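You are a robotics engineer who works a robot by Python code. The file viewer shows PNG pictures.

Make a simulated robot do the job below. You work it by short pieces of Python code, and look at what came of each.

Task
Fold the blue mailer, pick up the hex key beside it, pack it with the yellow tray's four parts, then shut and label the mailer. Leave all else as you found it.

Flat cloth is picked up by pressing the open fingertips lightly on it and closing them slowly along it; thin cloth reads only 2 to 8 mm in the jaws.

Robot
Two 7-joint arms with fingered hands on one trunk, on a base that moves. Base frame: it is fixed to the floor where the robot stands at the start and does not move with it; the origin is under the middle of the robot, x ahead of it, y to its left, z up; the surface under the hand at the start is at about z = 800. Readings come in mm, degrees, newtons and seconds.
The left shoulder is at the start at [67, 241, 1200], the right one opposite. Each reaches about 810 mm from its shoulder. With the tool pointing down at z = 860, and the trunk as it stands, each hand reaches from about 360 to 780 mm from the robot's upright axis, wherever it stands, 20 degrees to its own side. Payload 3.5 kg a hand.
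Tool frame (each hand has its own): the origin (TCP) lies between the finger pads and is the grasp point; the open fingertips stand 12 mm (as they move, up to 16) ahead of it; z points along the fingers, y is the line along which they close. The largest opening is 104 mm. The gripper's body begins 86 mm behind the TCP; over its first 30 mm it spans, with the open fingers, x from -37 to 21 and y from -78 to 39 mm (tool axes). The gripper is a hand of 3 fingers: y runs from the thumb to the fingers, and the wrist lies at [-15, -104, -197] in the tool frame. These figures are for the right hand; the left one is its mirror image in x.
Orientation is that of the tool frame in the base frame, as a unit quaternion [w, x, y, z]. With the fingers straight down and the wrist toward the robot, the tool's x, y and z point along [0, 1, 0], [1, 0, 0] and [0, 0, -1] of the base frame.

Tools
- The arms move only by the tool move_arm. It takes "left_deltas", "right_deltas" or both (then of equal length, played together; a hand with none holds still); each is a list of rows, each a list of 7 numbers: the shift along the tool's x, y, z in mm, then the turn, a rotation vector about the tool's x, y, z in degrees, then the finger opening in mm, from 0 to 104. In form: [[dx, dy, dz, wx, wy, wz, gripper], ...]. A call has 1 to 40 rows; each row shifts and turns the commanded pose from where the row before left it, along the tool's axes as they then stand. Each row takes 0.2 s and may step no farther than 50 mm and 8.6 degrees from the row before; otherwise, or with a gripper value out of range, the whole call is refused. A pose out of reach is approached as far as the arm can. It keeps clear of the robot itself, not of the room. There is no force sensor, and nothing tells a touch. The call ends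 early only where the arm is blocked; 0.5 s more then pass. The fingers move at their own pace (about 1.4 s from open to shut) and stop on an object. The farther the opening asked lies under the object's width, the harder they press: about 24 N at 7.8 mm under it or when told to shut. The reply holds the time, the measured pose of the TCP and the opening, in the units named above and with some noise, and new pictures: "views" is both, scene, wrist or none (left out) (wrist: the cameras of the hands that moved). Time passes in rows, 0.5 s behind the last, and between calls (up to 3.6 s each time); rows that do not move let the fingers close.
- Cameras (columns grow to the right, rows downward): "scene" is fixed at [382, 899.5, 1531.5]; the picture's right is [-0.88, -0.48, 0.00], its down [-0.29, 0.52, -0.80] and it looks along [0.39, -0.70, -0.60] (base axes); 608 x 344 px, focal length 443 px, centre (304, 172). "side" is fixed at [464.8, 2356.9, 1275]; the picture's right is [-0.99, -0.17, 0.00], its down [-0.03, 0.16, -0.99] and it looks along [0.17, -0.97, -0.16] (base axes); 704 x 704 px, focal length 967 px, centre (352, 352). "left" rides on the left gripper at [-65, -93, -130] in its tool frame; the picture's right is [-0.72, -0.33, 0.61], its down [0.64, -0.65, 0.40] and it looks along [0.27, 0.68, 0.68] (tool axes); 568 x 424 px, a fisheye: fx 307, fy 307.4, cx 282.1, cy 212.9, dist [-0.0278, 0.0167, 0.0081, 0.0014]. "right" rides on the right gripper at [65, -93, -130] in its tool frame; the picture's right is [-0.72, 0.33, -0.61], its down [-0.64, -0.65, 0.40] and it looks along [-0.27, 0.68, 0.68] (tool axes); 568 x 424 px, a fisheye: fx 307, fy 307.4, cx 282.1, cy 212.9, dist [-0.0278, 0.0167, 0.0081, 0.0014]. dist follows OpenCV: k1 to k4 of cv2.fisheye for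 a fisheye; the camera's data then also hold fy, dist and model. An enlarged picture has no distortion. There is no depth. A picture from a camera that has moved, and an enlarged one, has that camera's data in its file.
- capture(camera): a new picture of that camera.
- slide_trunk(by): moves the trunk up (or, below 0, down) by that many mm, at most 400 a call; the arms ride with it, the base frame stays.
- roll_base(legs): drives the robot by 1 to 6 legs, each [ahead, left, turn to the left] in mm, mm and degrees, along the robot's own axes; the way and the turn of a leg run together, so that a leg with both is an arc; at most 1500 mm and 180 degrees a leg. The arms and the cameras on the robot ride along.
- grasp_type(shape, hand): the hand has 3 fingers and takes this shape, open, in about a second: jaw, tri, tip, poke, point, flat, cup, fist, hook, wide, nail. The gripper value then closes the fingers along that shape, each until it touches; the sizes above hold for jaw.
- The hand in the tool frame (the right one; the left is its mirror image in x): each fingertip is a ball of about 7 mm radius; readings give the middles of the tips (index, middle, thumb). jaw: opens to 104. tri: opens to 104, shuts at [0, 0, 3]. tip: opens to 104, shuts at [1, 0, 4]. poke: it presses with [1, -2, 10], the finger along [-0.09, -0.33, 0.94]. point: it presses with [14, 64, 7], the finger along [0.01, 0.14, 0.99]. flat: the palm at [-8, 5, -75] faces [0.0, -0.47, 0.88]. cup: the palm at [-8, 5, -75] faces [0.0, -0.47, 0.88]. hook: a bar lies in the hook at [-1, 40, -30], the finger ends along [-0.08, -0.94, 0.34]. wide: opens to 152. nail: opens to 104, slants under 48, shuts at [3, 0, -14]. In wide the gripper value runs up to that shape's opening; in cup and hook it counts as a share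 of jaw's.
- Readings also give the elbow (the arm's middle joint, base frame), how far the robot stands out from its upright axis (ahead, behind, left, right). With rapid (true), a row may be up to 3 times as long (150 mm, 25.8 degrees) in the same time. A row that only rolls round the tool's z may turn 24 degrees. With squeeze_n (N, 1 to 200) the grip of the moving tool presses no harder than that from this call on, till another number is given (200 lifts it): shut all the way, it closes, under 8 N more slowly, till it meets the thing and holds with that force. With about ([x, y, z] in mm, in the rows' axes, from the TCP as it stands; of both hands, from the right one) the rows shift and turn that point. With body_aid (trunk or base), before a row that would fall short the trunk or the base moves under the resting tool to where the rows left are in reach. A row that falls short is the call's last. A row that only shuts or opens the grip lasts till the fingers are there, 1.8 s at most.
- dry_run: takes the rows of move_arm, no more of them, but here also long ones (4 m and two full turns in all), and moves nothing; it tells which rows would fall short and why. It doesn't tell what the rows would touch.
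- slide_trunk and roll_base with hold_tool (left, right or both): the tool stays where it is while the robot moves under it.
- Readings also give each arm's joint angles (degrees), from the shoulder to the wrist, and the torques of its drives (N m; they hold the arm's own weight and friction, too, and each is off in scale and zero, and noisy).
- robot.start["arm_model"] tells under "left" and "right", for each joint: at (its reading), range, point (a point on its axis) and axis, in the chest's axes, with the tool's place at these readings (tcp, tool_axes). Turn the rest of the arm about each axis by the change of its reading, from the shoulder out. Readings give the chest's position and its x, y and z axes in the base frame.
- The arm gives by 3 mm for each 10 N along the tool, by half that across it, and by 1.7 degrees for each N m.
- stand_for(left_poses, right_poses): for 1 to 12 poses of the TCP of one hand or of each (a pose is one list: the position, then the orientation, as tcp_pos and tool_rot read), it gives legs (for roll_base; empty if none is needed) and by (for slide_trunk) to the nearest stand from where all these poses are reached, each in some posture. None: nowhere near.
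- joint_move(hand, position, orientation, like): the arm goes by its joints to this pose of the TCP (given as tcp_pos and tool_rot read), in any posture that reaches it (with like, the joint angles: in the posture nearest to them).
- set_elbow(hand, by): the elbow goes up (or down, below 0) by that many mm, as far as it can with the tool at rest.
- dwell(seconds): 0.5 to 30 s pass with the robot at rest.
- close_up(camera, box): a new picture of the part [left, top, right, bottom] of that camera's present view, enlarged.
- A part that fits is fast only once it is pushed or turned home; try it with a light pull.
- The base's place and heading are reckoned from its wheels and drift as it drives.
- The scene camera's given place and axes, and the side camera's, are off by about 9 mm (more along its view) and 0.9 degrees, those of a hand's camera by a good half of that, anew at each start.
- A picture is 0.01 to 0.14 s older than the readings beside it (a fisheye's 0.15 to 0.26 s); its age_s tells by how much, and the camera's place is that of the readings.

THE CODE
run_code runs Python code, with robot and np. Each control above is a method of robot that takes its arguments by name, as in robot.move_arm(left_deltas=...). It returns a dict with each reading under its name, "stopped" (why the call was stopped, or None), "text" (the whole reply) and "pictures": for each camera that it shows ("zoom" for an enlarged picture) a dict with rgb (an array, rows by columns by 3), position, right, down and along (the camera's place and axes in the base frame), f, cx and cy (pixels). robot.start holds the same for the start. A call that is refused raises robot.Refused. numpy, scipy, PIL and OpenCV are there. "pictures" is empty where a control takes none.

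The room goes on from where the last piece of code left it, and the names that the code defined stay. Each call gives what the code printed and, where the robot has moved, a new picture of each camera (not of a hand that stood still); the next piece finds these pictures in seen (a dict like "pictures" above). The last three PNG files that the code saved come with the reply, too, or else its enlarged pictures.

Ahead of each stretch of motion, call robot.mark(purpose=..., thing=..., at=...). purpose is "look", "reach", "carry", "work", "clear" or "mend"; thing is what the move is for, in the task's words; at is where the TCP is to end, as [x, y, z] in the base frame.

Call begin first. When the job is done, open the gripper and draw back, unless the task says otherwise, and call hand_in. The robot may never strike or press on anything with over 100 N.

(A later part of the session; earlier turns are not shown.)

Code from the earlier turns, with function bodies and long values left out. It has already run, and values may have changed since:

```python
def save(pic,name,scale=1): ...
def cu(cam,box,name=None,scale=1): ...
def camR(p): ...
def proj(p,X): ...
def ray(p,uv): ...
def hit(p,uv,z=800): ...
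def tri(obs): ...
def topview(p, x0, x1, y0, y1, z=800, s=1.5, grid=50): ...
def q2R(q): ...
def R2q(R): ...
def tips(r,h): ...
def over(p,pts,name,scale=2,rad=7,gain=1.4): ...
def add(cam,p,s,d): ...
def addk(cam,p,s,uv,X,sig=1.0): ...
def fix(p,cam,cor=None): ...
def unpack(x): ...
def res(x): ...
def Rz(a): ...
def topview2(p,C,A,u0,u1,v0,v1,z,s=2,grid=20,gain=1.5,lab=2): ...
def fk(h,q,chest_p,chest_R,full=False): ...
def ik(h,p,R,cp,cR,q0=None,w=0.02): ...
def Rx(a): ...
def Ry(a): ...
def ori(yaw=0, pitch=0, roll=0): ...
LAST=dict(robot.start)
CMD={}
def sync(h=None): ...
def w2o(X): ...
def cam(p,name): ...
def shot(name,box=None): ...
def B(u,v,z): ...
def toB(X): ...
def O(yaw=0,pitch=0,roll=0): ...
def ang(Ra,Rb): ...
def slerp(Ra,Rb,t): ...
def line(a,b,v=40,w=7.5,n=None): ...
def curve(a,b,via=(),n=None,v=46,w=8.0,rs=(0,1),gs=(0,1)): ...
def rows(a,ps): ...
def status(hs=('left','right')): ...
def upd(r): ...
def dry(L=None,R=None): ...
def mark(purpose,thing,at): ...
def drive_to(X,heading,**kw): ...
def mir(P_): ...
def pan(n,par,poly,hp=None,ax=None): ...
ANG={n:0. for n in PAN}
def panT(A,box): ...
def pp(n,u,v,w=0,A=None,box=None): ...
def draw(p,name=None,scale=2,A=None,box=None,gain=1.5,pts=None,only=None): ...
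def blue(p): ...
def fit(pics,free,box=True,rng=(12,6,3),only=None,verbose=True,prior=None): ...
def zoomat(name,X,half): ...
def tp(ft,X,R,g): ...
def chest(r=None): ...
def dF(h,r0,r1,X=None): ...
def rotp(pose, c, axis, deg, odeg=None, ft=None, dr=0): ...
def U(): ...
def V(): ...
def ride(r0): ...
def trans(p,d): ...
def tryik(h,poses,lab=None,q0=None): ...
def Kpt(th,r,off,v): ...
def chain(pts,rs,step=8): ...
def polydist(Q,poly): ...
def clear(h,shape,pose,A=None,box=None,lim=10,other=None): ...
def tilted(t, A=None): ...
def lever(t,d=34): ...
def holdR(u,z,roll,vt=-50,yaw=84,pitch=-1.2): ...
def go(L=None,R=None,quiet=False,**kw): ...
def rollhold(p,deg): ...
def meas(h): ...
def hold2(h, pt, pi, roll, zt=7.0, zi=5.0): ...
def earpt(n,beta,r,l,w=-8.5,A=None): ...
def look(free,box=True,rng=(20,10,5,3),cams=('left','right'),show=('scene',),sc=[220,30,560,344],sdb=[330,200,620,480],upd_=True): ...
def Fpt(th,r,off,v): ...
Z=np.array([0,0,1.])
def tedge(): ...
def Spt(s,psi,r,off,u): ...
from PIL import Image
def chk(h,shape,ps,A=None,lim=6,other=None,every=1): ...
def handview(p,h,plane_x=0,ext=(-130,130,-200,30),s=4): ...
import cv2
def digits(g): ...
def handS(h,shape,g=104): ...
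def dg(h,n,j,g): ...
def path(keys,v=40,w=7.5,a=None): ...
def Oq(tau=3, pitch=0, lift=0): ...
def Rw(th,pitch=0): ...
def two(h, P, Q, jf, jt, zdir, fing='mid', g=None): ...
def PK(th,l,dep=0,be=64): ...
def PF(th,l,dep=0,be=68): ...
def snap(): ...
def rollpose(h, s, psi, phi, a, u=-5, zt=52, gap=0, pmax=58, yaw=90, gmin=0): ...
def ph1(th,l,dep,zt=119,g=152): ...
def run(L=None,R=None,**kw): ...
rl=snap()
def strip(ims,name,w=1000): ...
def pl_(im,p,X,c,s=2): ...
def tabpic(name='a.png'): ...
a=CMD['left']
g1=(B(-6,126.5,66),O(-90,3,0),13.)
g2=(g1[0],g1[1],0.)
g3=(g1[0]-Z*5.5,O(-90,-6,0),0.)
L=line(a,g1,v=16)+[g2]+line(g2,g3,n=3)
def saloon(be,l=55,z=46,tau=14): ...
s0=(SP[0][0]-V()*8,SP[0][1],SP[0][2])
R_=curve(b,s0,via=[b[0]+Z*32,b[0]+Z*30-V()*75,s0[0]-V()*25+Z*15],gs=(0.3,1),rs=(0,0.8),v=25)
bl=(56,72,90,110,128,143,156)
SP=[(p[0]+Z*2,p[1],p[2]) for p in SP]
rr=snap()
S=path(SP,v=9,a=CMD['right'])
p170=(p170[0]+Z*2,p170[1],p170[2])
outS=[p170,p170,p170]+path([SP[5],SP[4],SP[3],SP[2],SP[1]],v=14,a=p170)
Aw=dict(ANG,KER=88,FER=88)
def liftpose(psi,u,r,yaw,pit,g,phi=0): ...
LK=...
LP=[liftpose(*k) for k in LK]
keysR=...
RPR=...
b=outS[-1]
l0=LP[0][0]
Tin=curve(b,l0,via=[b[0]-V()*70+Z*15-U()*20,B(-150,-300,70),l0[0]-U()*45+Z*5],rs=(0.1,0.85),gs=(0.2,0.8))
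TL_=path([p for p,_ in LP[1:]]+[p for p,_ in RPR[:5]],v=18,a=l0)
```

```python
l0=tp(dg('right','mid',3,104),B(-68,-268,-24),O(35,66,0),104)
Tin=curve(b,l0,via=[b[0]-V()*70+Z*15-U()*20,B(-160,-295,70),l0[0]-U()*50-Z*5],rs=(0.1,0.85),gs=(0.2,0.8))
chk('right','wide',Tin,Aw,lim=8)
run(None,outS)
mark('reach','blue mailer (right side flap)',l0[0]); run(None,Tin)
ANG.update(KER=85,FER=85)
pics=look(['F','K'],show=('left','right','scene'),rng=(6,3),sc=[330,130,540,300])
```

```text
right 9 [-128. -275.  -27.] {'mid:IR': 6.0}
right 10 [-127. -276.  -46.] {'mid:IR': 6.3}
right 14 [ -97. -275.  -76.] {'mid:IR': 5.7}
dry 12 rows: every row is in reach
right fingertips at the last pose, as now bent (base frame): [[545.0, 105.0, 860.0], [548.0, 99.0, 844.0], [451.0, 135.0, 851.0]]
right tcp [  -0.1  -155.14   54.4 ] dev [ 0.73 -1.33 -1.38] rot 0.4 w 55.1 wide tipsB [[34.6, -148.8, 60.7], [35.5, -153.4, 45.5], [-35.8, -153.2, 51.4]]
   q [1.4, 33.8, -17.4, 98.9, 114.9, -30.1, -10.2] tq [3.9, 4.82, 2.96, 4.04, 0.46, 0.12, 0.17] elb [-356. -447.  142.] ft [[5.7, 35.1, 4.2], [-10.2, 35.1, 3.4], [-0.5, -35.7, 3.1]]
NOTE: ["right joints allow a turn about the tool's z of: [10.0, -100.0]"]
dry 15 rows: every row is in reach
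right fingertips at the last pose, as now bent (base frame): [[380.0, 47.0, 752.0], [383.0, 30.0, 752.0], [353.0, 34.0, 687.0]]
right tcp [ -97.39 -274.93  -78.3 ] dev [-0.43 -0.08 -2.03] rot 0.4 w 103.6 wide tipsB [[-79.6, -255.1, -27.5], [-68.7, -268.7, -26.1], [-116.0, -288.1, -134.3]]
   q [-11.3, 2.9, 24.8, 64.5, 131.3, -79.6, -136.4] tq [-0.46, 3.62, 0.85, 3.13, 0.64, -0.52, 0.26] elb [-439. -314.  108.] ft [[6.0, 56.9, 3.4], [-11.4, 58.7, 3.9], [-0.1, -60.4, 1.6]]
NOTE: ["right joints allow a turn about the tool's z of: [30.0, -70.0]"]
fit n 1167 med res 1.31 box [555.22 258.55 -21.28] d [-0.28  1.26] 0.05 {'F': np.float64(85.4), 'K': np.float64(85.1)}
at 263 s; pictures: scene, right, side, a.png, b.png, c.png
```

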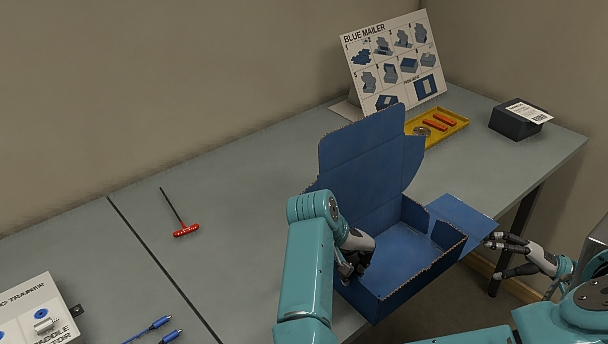

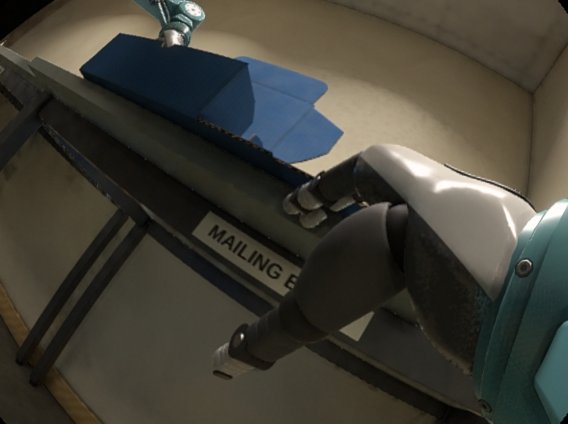

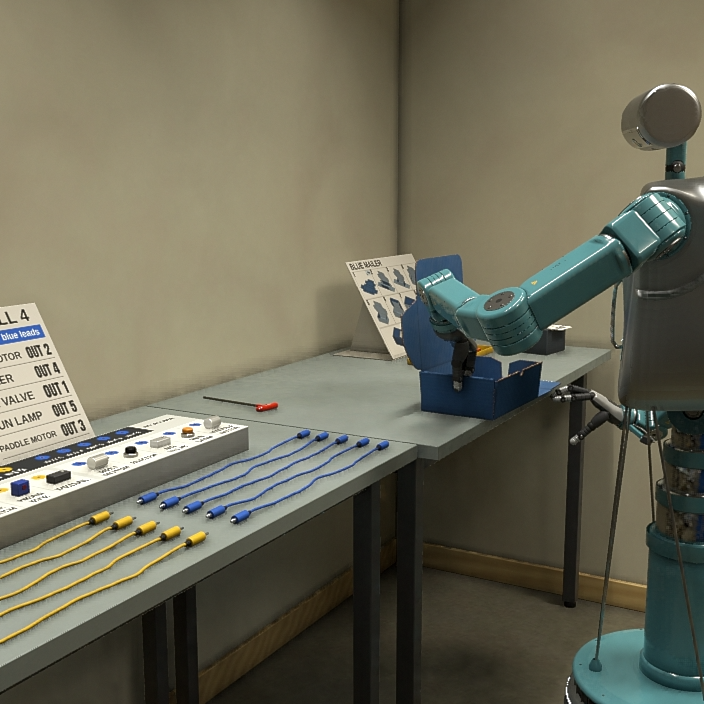

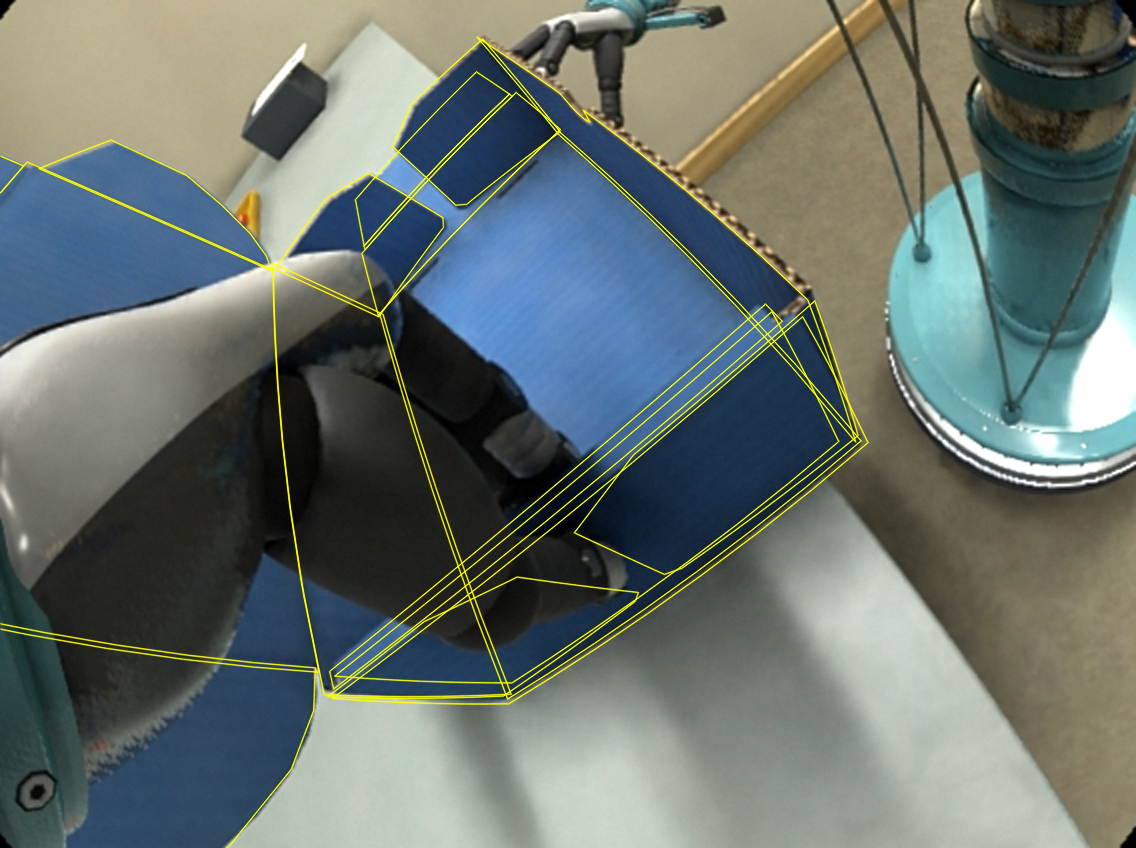

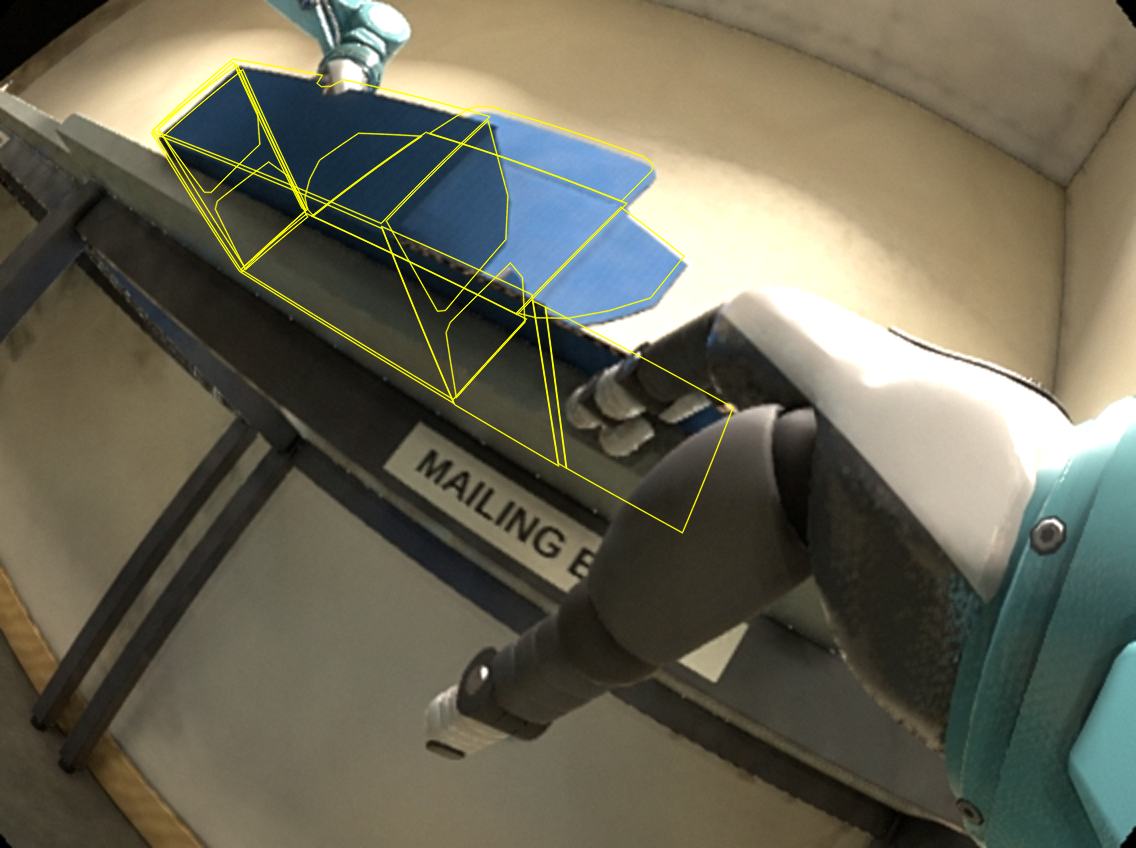

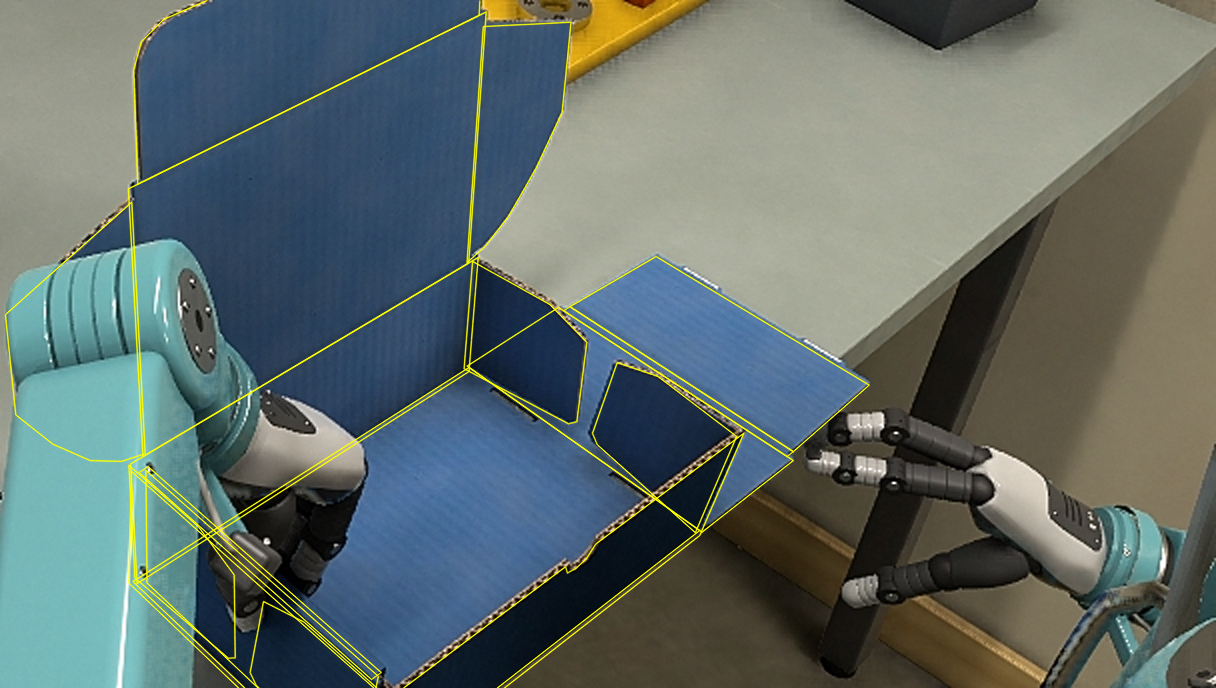

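```python
Aw=dict(ANG)
def liftpose(psi,u,r,yaw,pit,g,phi=0,off=11):
    A=dict(Aw,SR=max(psi,0),TR=phi/2,IR=phi/2)
    X=pp('IR',u,-(130+r),-off,A)
    return tp(dg('right','mid',3,g),X,O(yaw,pit,0),g),A
LK=[(2,-66,138,36,66,104,1,13),(10,-63,137,39,66,98,5,13),(20,-58,136,44,65,90,9,12),(30,-52,135,51,64,82,13,11),(41,-43,134,59,62,75,17,10),(52,-32,133,67,60,70,21,9),(63,-22,132,74,58,68,26,8.5),(74,-14,132,79,58,66,33,8.5),(84,-8,132,83,58,66,41,8.5)]
LP=[liftpose(*k) for k in LK]
for k,(p,A_) in zip(LK,LP): print(k,toB(p[0]).round(),toB(p[0]+p[1]@dg('right','thb',3,p[2])).round(),clear('right','wide',p,A_,lim=8))
keysR=[(90,52,45,56,87),(90,63,47,55,89),(90,75,49,54,90),(90,90,50,52,90),(90,105,51,49,90),(90,120,53,45,90),(90,135,56,39,90),(90,150,58,33,90),(90,162,60,29,90)]
RPR=[rollpose('right',-1,ps_,ph,a_,u=-5,zt=zt,yaw=yw) for ps_,ph,a_,zt,yw in keysR]
T1=path([p for p,_ in LP]+[RPR[0][0]],v=16,w=6,a=CMD['right'])
dry(None,T1+[p for p,_ in RPR[1:]])
mark('work','blue mailer (raise the right side wall)',T1[-1][0]); run(None,T1)
ANG.update(SR=88,TR=26,IR=26,KER=89,FER=89)
pics=look(['F','K','SR','IR'],show=('left','right','scene'),rng=(14,8,4,3),sc=[330,130,540,300])
```

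```text
(2, -66, 138, 36, 66, 104, 1, 13) [ -95. -276.  -58.] [-113. -289. -113.] {'mid:IR': -5.7, 'idx:IR': 2.3}
(10, -63, 137, 39, 66, 98, 5, 13) [ -90. -275.  -32.] [-107. -289.  -85.] {'mid:IR': -5.6, 'idx:IR': -0.6}
(20, -58, 136, 44, 65, 90, 9, 12) [ -84. -270.   -1.] [ -99. -284.  -49.] {'mid:IR': -3.9, 'idx:IR': -3.9}
(30, -52, 135, 51, 64, 82, 13, 11) [ -76. -260.   28.] [ -88. -275.  -16.] {'mid:IR': -1.1, 'idx:IR': -4.5}
(41, -43, 134, 59, 62, 75, 17, 10) [ -65. -244.   56.] [ -75. -261.   15.] {'mid:IR': 1.5, 'idx:IR': -5.1}
(52, -32, 133, 67, 60, 70, 21, 9) [ -52. -224.   77.] [ -59. -241.   39.] {'mid:IR': 0.5, 'idx:IR': -5.0}
(63, -22, 132, 74, 58, 68, 26, 8.5) [ -39. -200.   91.] [ -45. -219.   55.] {'mid:IR': -0.0, 'idx:IR': -3.8}
(74, -14, 132, 79, 58, 66, 33, 8.5) [ -29. -171.   99.] [ -33. -190.   64.] {'mid:IR': -0.0, 'idx:IR': -2.3}
(84, -8, 132, 83, 58, 66, 41, 8.5) [ -22. -143.   98.] [ -24. -162.   63.] {'mid:IR': 0.0, 'idx:IR': -1.1}
dry 31 rows: every row is in reach
right fingertips at the last pose, as now bent (base frame): [[520.0, 207.0, 831.0], [537.0, 203.0, 830.0], [483.0, 96.0, 829.0]]
dry 23 rows: every row is in reach
right fingertips at the last pose, as now bent (base frame): [[511.0, 182.0, 939.0], [527.0, 176.0, 940.0], [490.0, 122.0, 840.0]]
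right tcp [  -8.67 -121.05   93.2 ] dev [ 0.07 -0.21 -0.6 ] rot 0.3 w 63.2 wide tipsB [[-13.5, -97.5, 123.4], [3.7, -98.3, 124.2], [-9.8, -139.6, 58.7]]
   q [17.9, 21.7, -10.9, 84.8, 117.9, -75.4, -89.6] tq [6.88, 2.67, 1.11, 3.14, 0.51, 0.06, 0.17] elb [-282. -387.  128.] ft [[6.2, 37.9, 3.7], [-11.0, 38.7, 3.5], [0.0, -39.1, 2.5]]
NOTE: ["right joints allow a turn about the tool's z of: [60.0, -110.0]"]
fit n 1112 med res 1.06 box [557.74 259.07 -19.83] d [2.16 1.4 ] 1.45 {'F': np.float64(84.7), 'K': np.float64(85.0), 'SR': np.float64(89.8), 'IR': np.float64(27.1)}
at 268 s; pictures: scene, right, side, a.png, b.png, c.png
```

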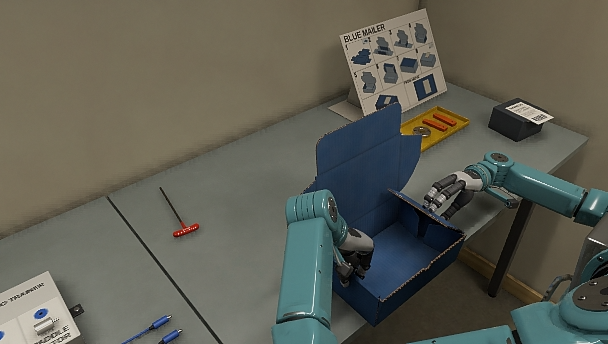

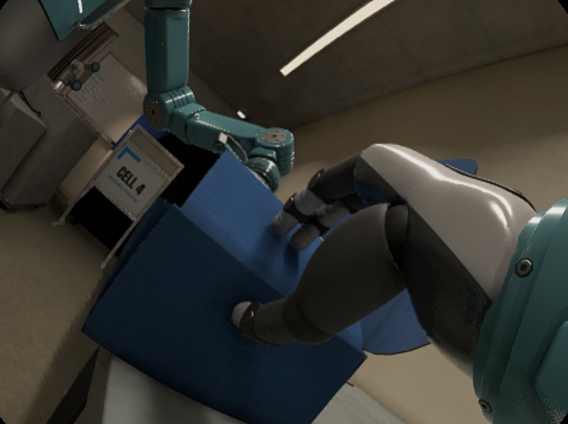

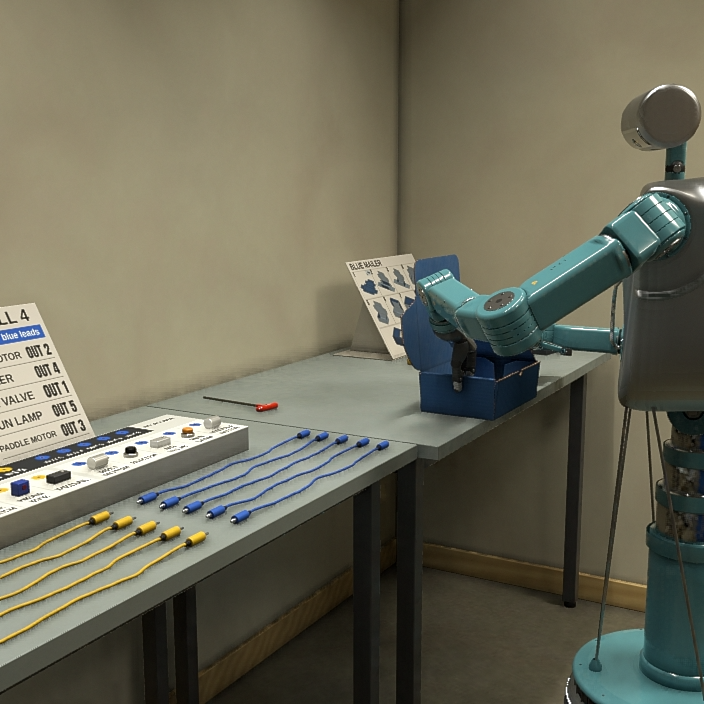

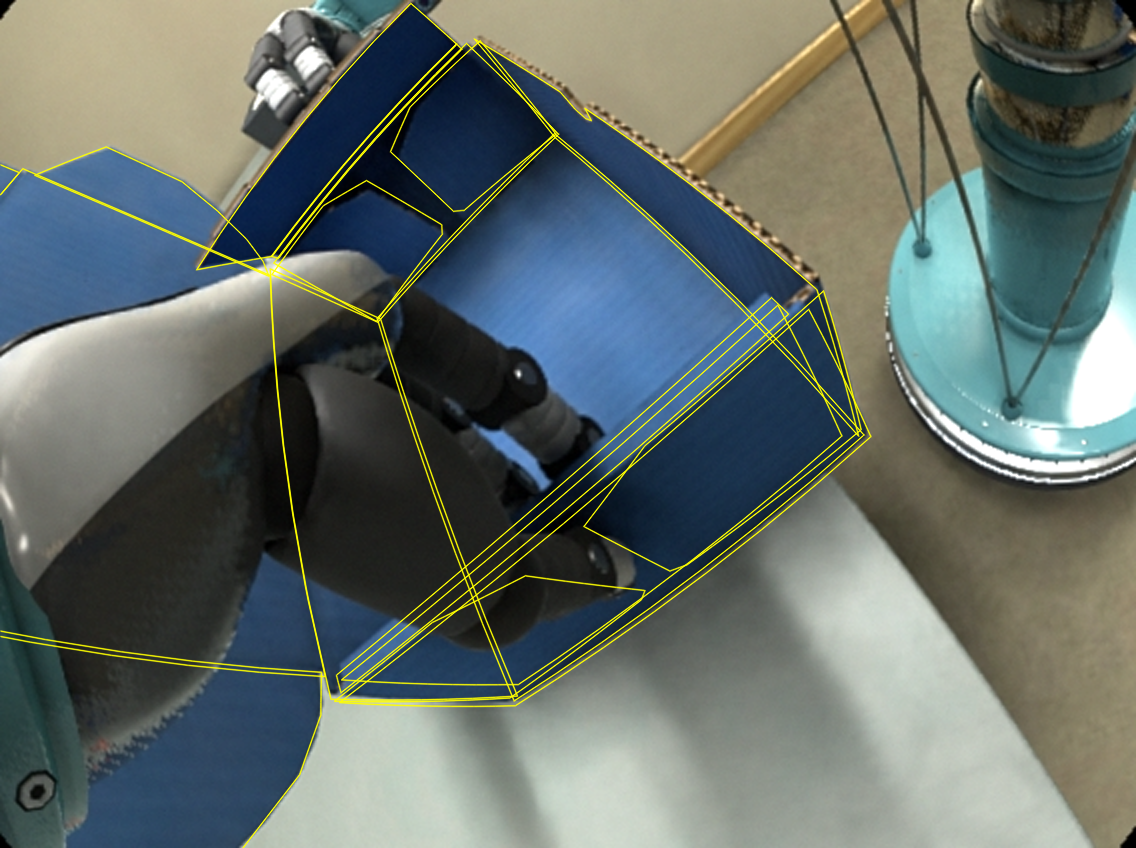

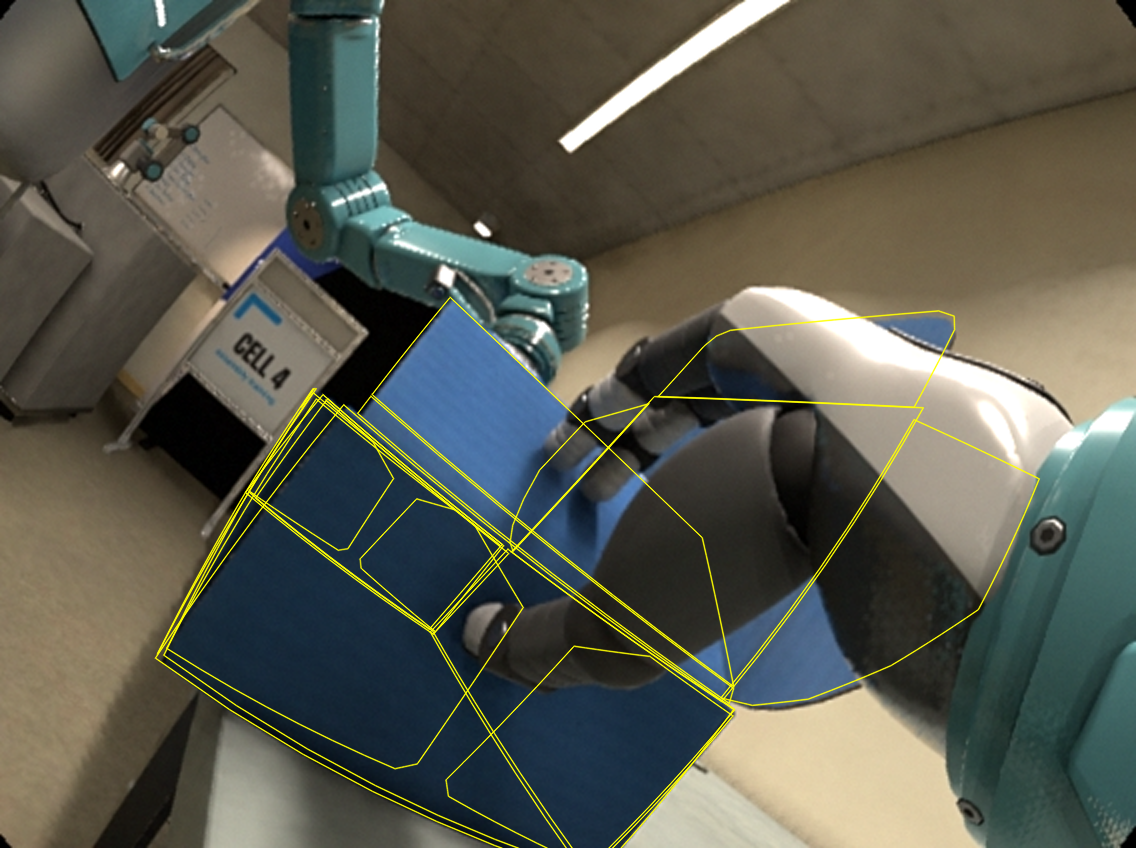

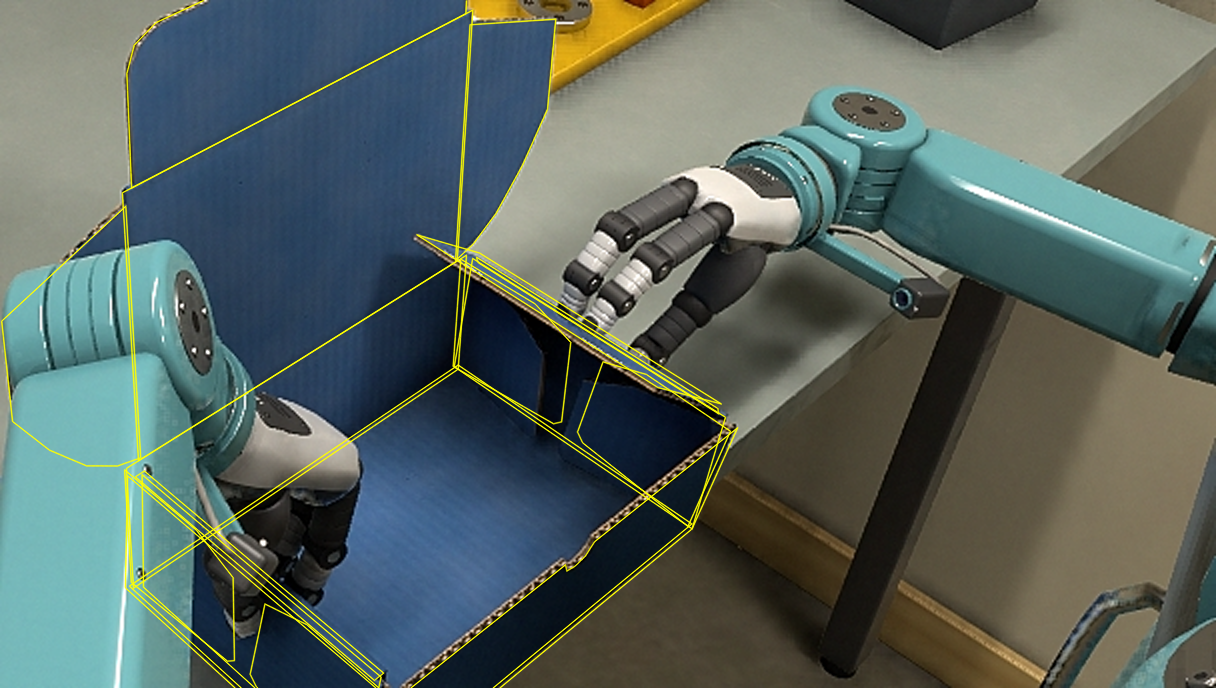

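```python
keysR=[(90,63,47,55,89),(90,75,49,54,90),(90,90,50,52,90),(90,105,51,49,90),(90,120,54,44,90),(90,135,58,37,90),(90,150,61,30,90),(90,162,63,25,90)]
RPR=[rollpose('right',-1,ps_,ph,a_,u=0,zt=zt,yaw=yw) for ps_,ph,a_,zt,yw in keysR]
T2=path([p for p,_ in RPR],v=7,w=5,a=CMD['right'])
mark('work','blue mailer (roll the right inner wall over the ears)',T2[-1][0]); run(None,T2+[T2[-1]])
ANG.update(SR=90,TR=81,IR=81,KER=90,FER=90)
pics=look(['F','K','IR'],show=('left','scene'),rng=(6,3),sc=[330,130,540,300]); rr=snap()
def tabpicR(name='c.png'):
    z1=zoomat('left',B(-43,-122,8),22); im=np.clip(z1['rgb']*1.6,0,255).astype(np.uint8)
    z2=zoomat('scene',B(0,-122,25),34); z2=np.clip(z2['rgb']*1.6,0,255).astype(np.uint8)
    Image.fromarray(np.hstack([cv2.resize(im,(688,688),interpolation=cv2.INTER_CUBIC),cv2.resize(z2,(1216,688),interpolation=cv2.INTER_CUBIC)])).save(name)
tabpicR()
```

```text
dry 17 rows: every row is in reach
right fingertips at the last pose, as now bent (base frame): [[523.0, 189.0, 828.0], [538.0, 182.0, 828.0], [502.0, 113.0, 825.0]]
right tcp [  -2.41 -119.58   31.4 ] dev [ 0.09 -2.01 -0.07] rot 0.5 w 31.0 wide tipsB [[-8.4, -100.3, 29.6], [8.9, -98.4, 29.7], [-2.6, -138.5, 28.4]]
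   q [39.6, 28.7, -40.6, 96.5, 71.6, -75.8, -48.7] tq [8.35, -0.59, 2.28, 3.39, 1.45, 0.98, 0.31] elb [-208. -400.  182.] ft [[6.1, 19.1, 2.7], [-11.2, 21.1, 2.8], [0.1, -19.0, 2.1]]
NOTE: ["right joints allow a turn about the tool's z of: [140.0, -150.0]"]
fit n 1237 med res 1.31 box [559.55 256.34 -19.11] d [ 2.63 -1.95] 0.72 {'F': np.float64(85.0), 'K': np.float64(85.0), 'IR': np.float64(67.9)}
at 272 s; pictures: scene, right, side, a.png, b.png, c.png
```

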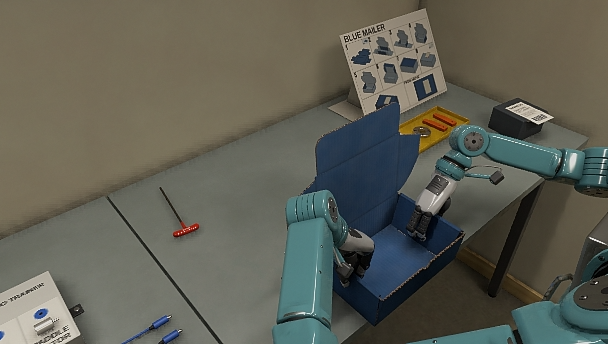

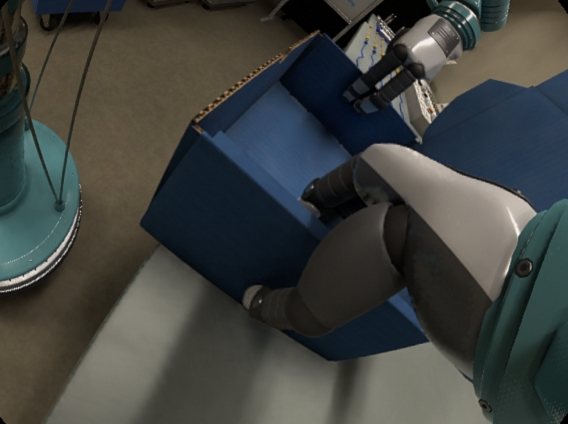

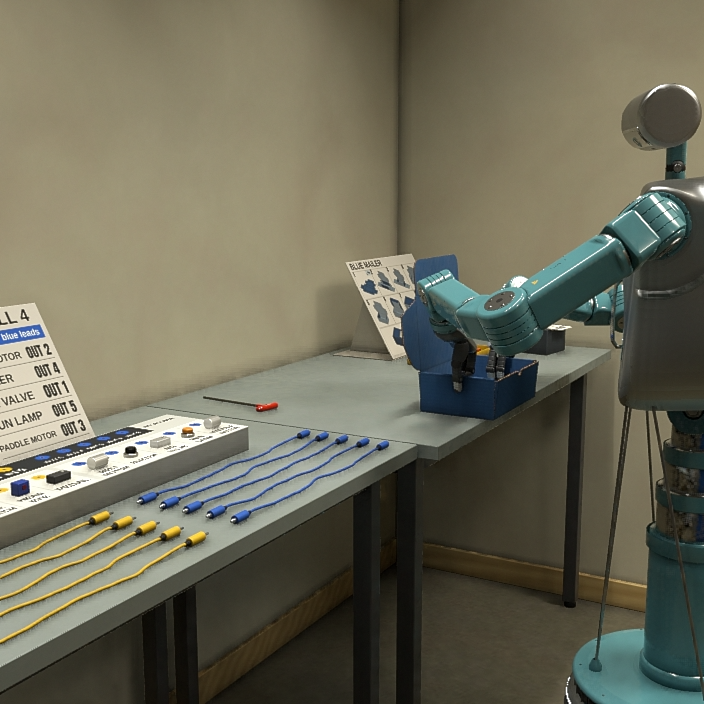

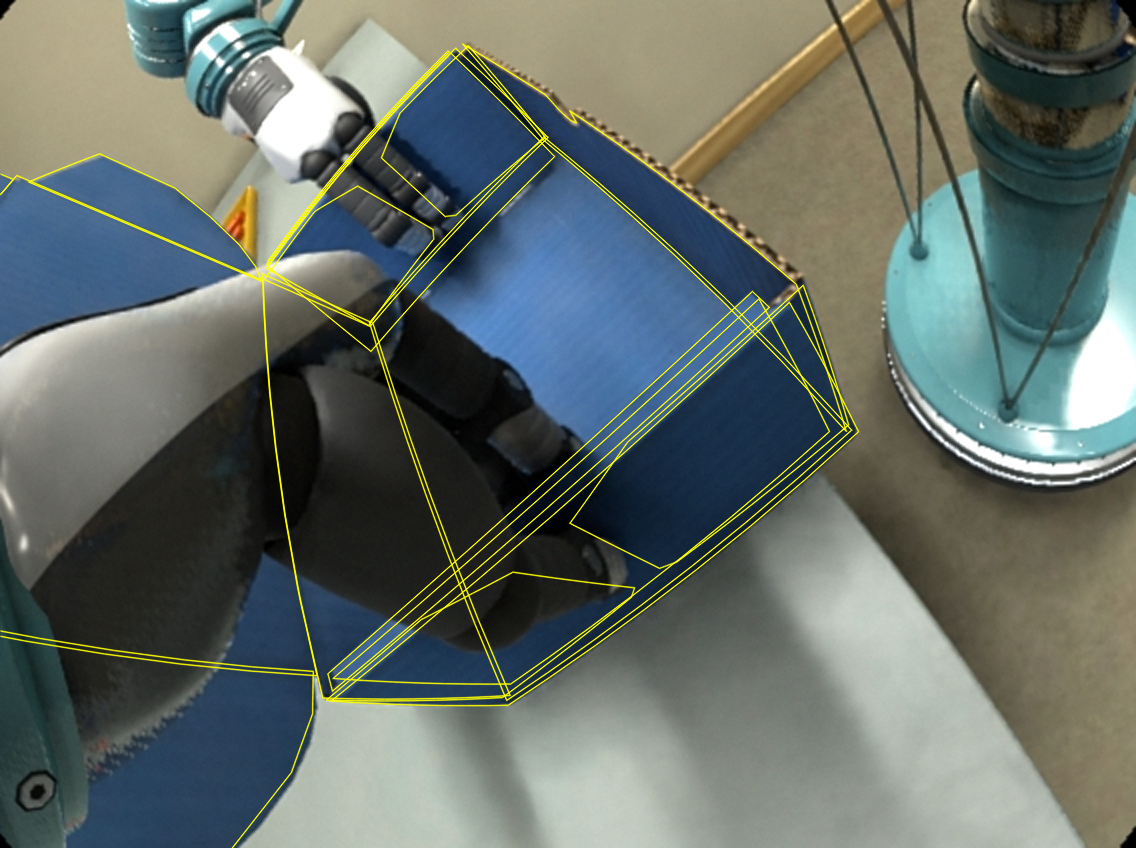

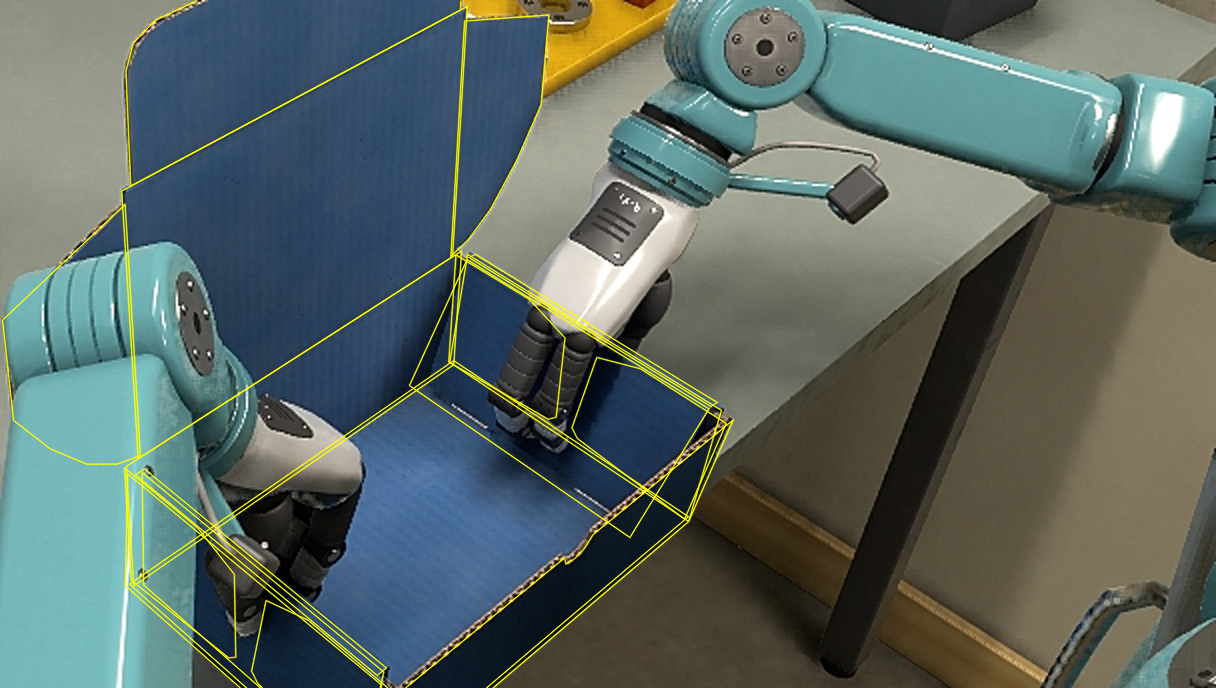

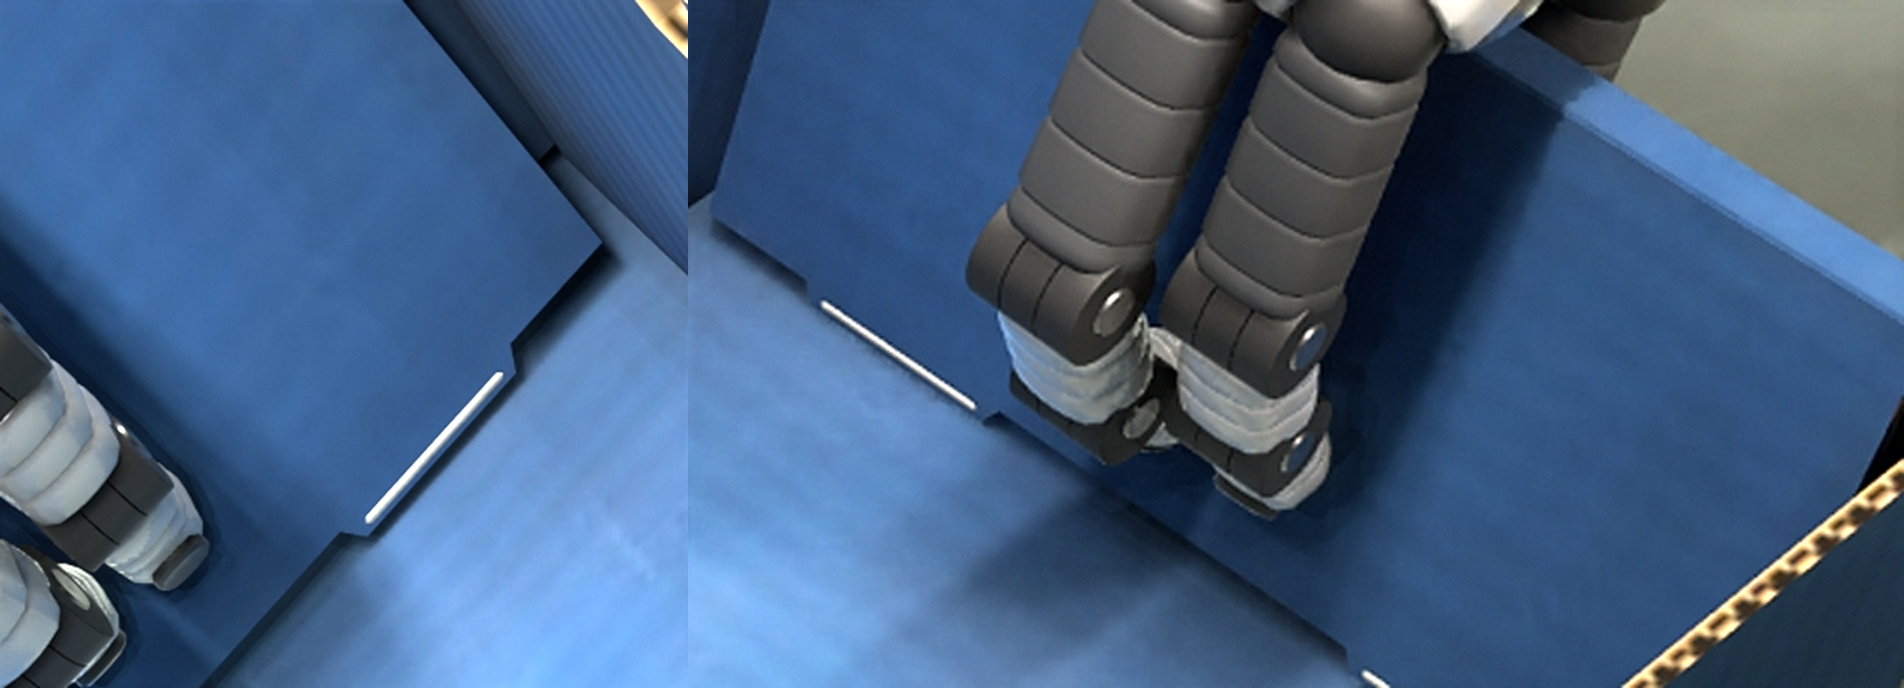

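```python
ANG.update(TR=90,IR=90)
a=CMD['right']; e1=(B(-2.5,-125.5,31.5),O(90,12,0),8.); e1b=(e1[0],O(90,14,0),0.)
run(None,line(a,e1,n=6)+[e1b,e1b,e1b]); tabpicR('a.png')
print('F',dF('right',rr,LAST).round(1))
```

```text
dry 9 rows: every row is in reach
right fingertips at the last pose, as now bent (base frame): [[515.0, 156.0, 832.0], [531.0, 153.0, 832.0], [510.0, 122.0, 823.0]]
right tcp [  -3.72 -126.85   30.4 ] dev [-1.22 -1.35 -1.1 ] rot 0.4 w 13.1 wide tipsB [[-8.9, -117.0, 30.4], [7.1, -115.7, 31.6], [-4.2, -135.7, 27.9]]
   q [35.2, 30.2, -34.5, 91.9, 83.2, -72.4, -61.6] tq [9.3, 1.06, 2.73, 4.01, 1.26, 0.95, 0.28] elb [-231. -406.  175.] ft [[5.2, 9.6, 2.3], [-10.8, 11.1, 1.5], [0.5, -9.2, 0.3]]
NOTE: ["right joints allow a turn about the tool's z of: [140.0, -140.0]"]
F [ 0.2 -2.9  2.1]
at 274 s; pictures: scene, right, side, a.png
```

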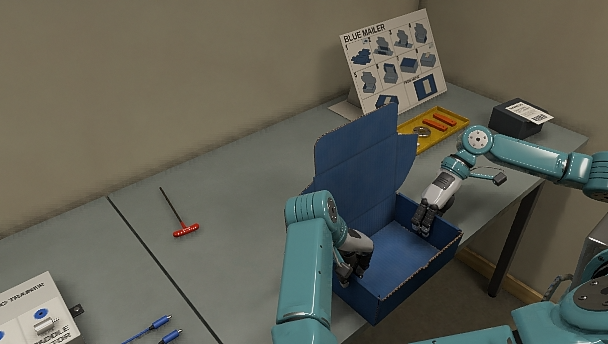

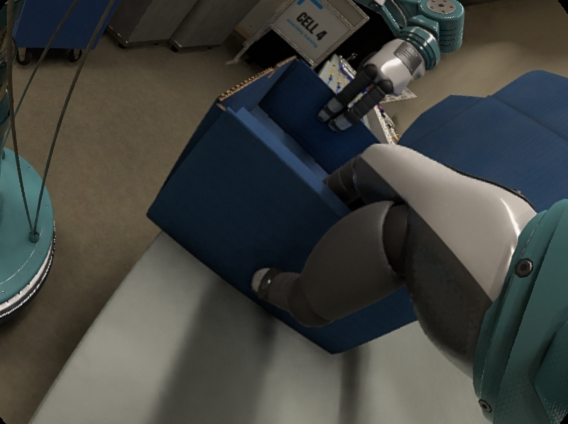

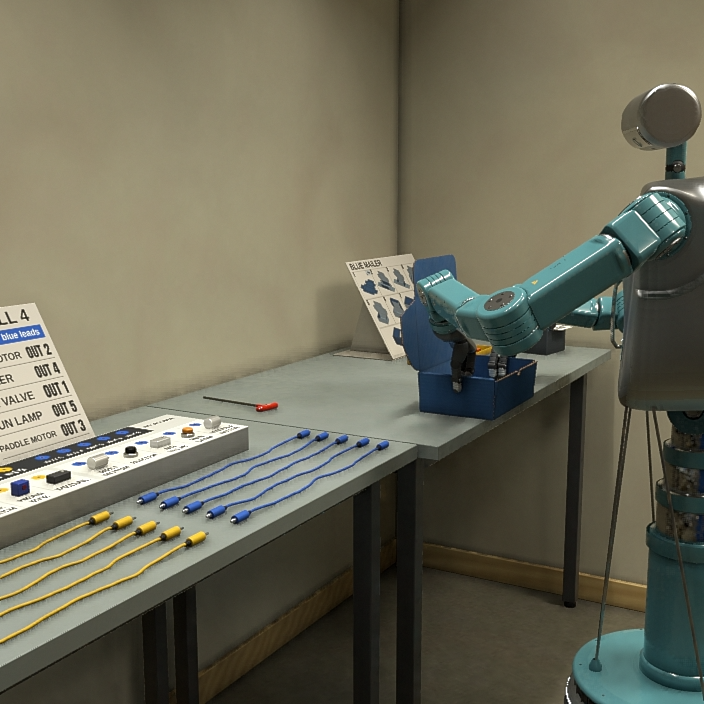

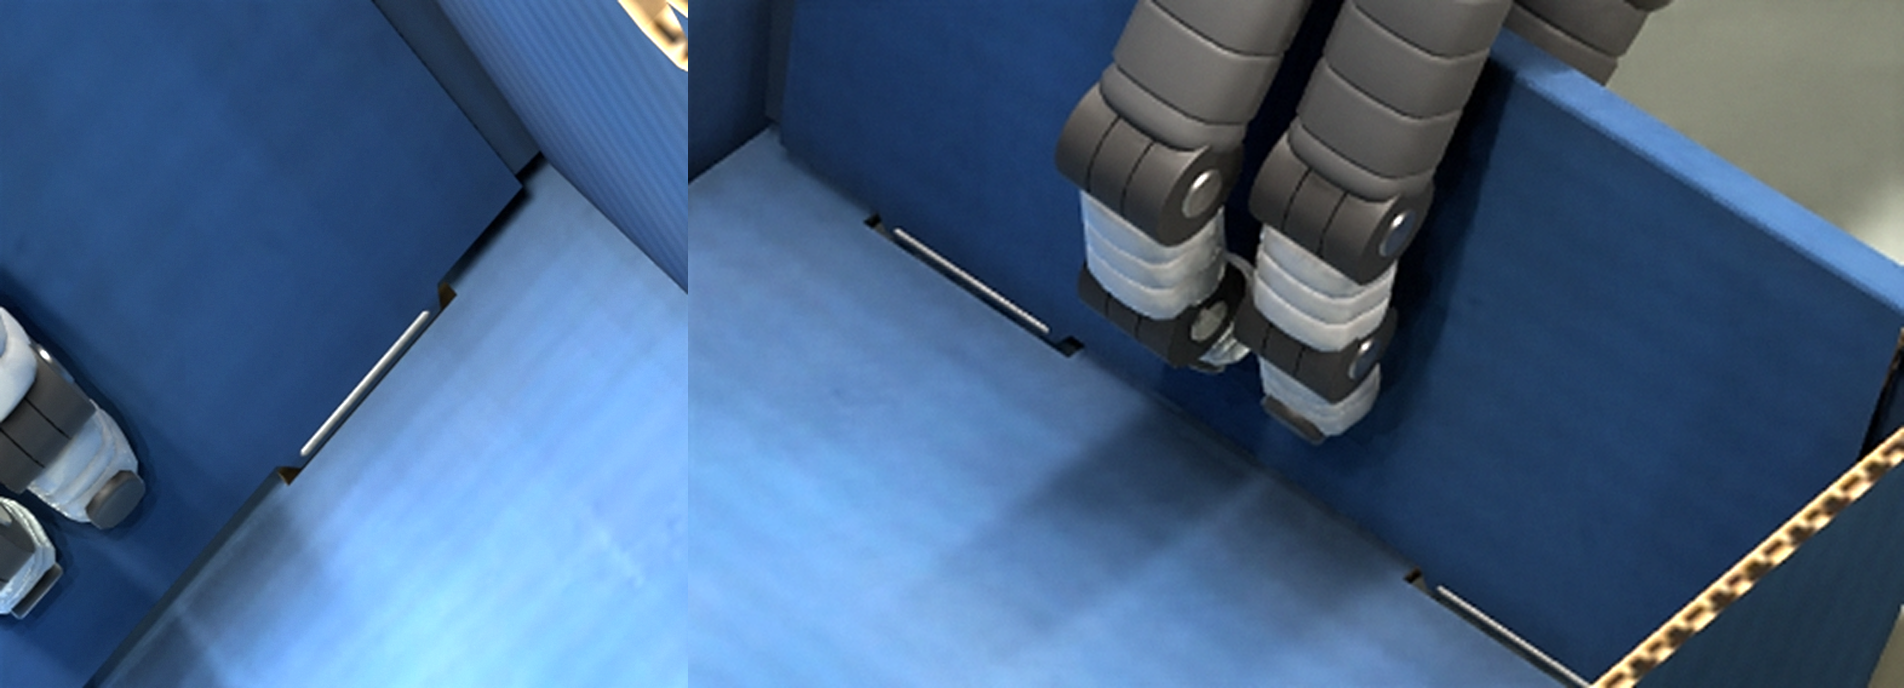

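```python
a=CMD['right']; e=(a[0]-Z*5.5-V()*1,O(90,-6,0),0.)
r=run(None,line(a,e,n=6)+[e]); tabpicR('a.png'); print('F',dF('right',rr,LAST).round(1))
print([l for l in r['text'].split('\n') if not l.startswith(('left_','right_'))][:3])
z2=zoomat('right',B(-40,122,10),20); z3=zoomat('right',B(-60,-127,85),70); strip([np.hstack([np.clip(z2['rgb']*1.7,0,255).astype(np.uint8),z3['rgb']])],'b.png',1500)
```

```text
dry 7 rows: every row is in reach
right fingertips at the last pose, as now bent (base frame): [[514.0, 149.0, 821.0], [529.0, 145.0, 821.0], [512.0, 130.0, 824.0]]
right tcp [  -2.95 -125.1    29.5 ] dev [-0.45  1.4   3.5 ] rot 0.2 w 12.8 wide tipsB [[-9.1, -116.8, 26.5], [6.1, -116.6, 28.5], [-4.3, -135.6, 28.5]]
   q [44.3, 27.3, -45.1, 95.3, 66.4, -81.0, -44.6] tq [6.75, 1.84, 1.45, 0.33, -0.2, 0.33, 0.1] elb [-196. -385.  191.] ft [[6.2, 8.6, 2.1], [-9.0, 8.6, 0.1], [1.3, -10.3, 2.1]]
NOTE: ["right joints allow a turn about the tool's z of: [140.0, -140.0]"]
F [ 3.1 -3.8 -7.8]
['t: 275.8', "right joints allow a turn about the tool's z of: [140.0, -140.0]", 'trunk travel left (down, up): [-297.0, 457.0]']
at 276 s; pictures: scene, right, side, a.png, b.png
```

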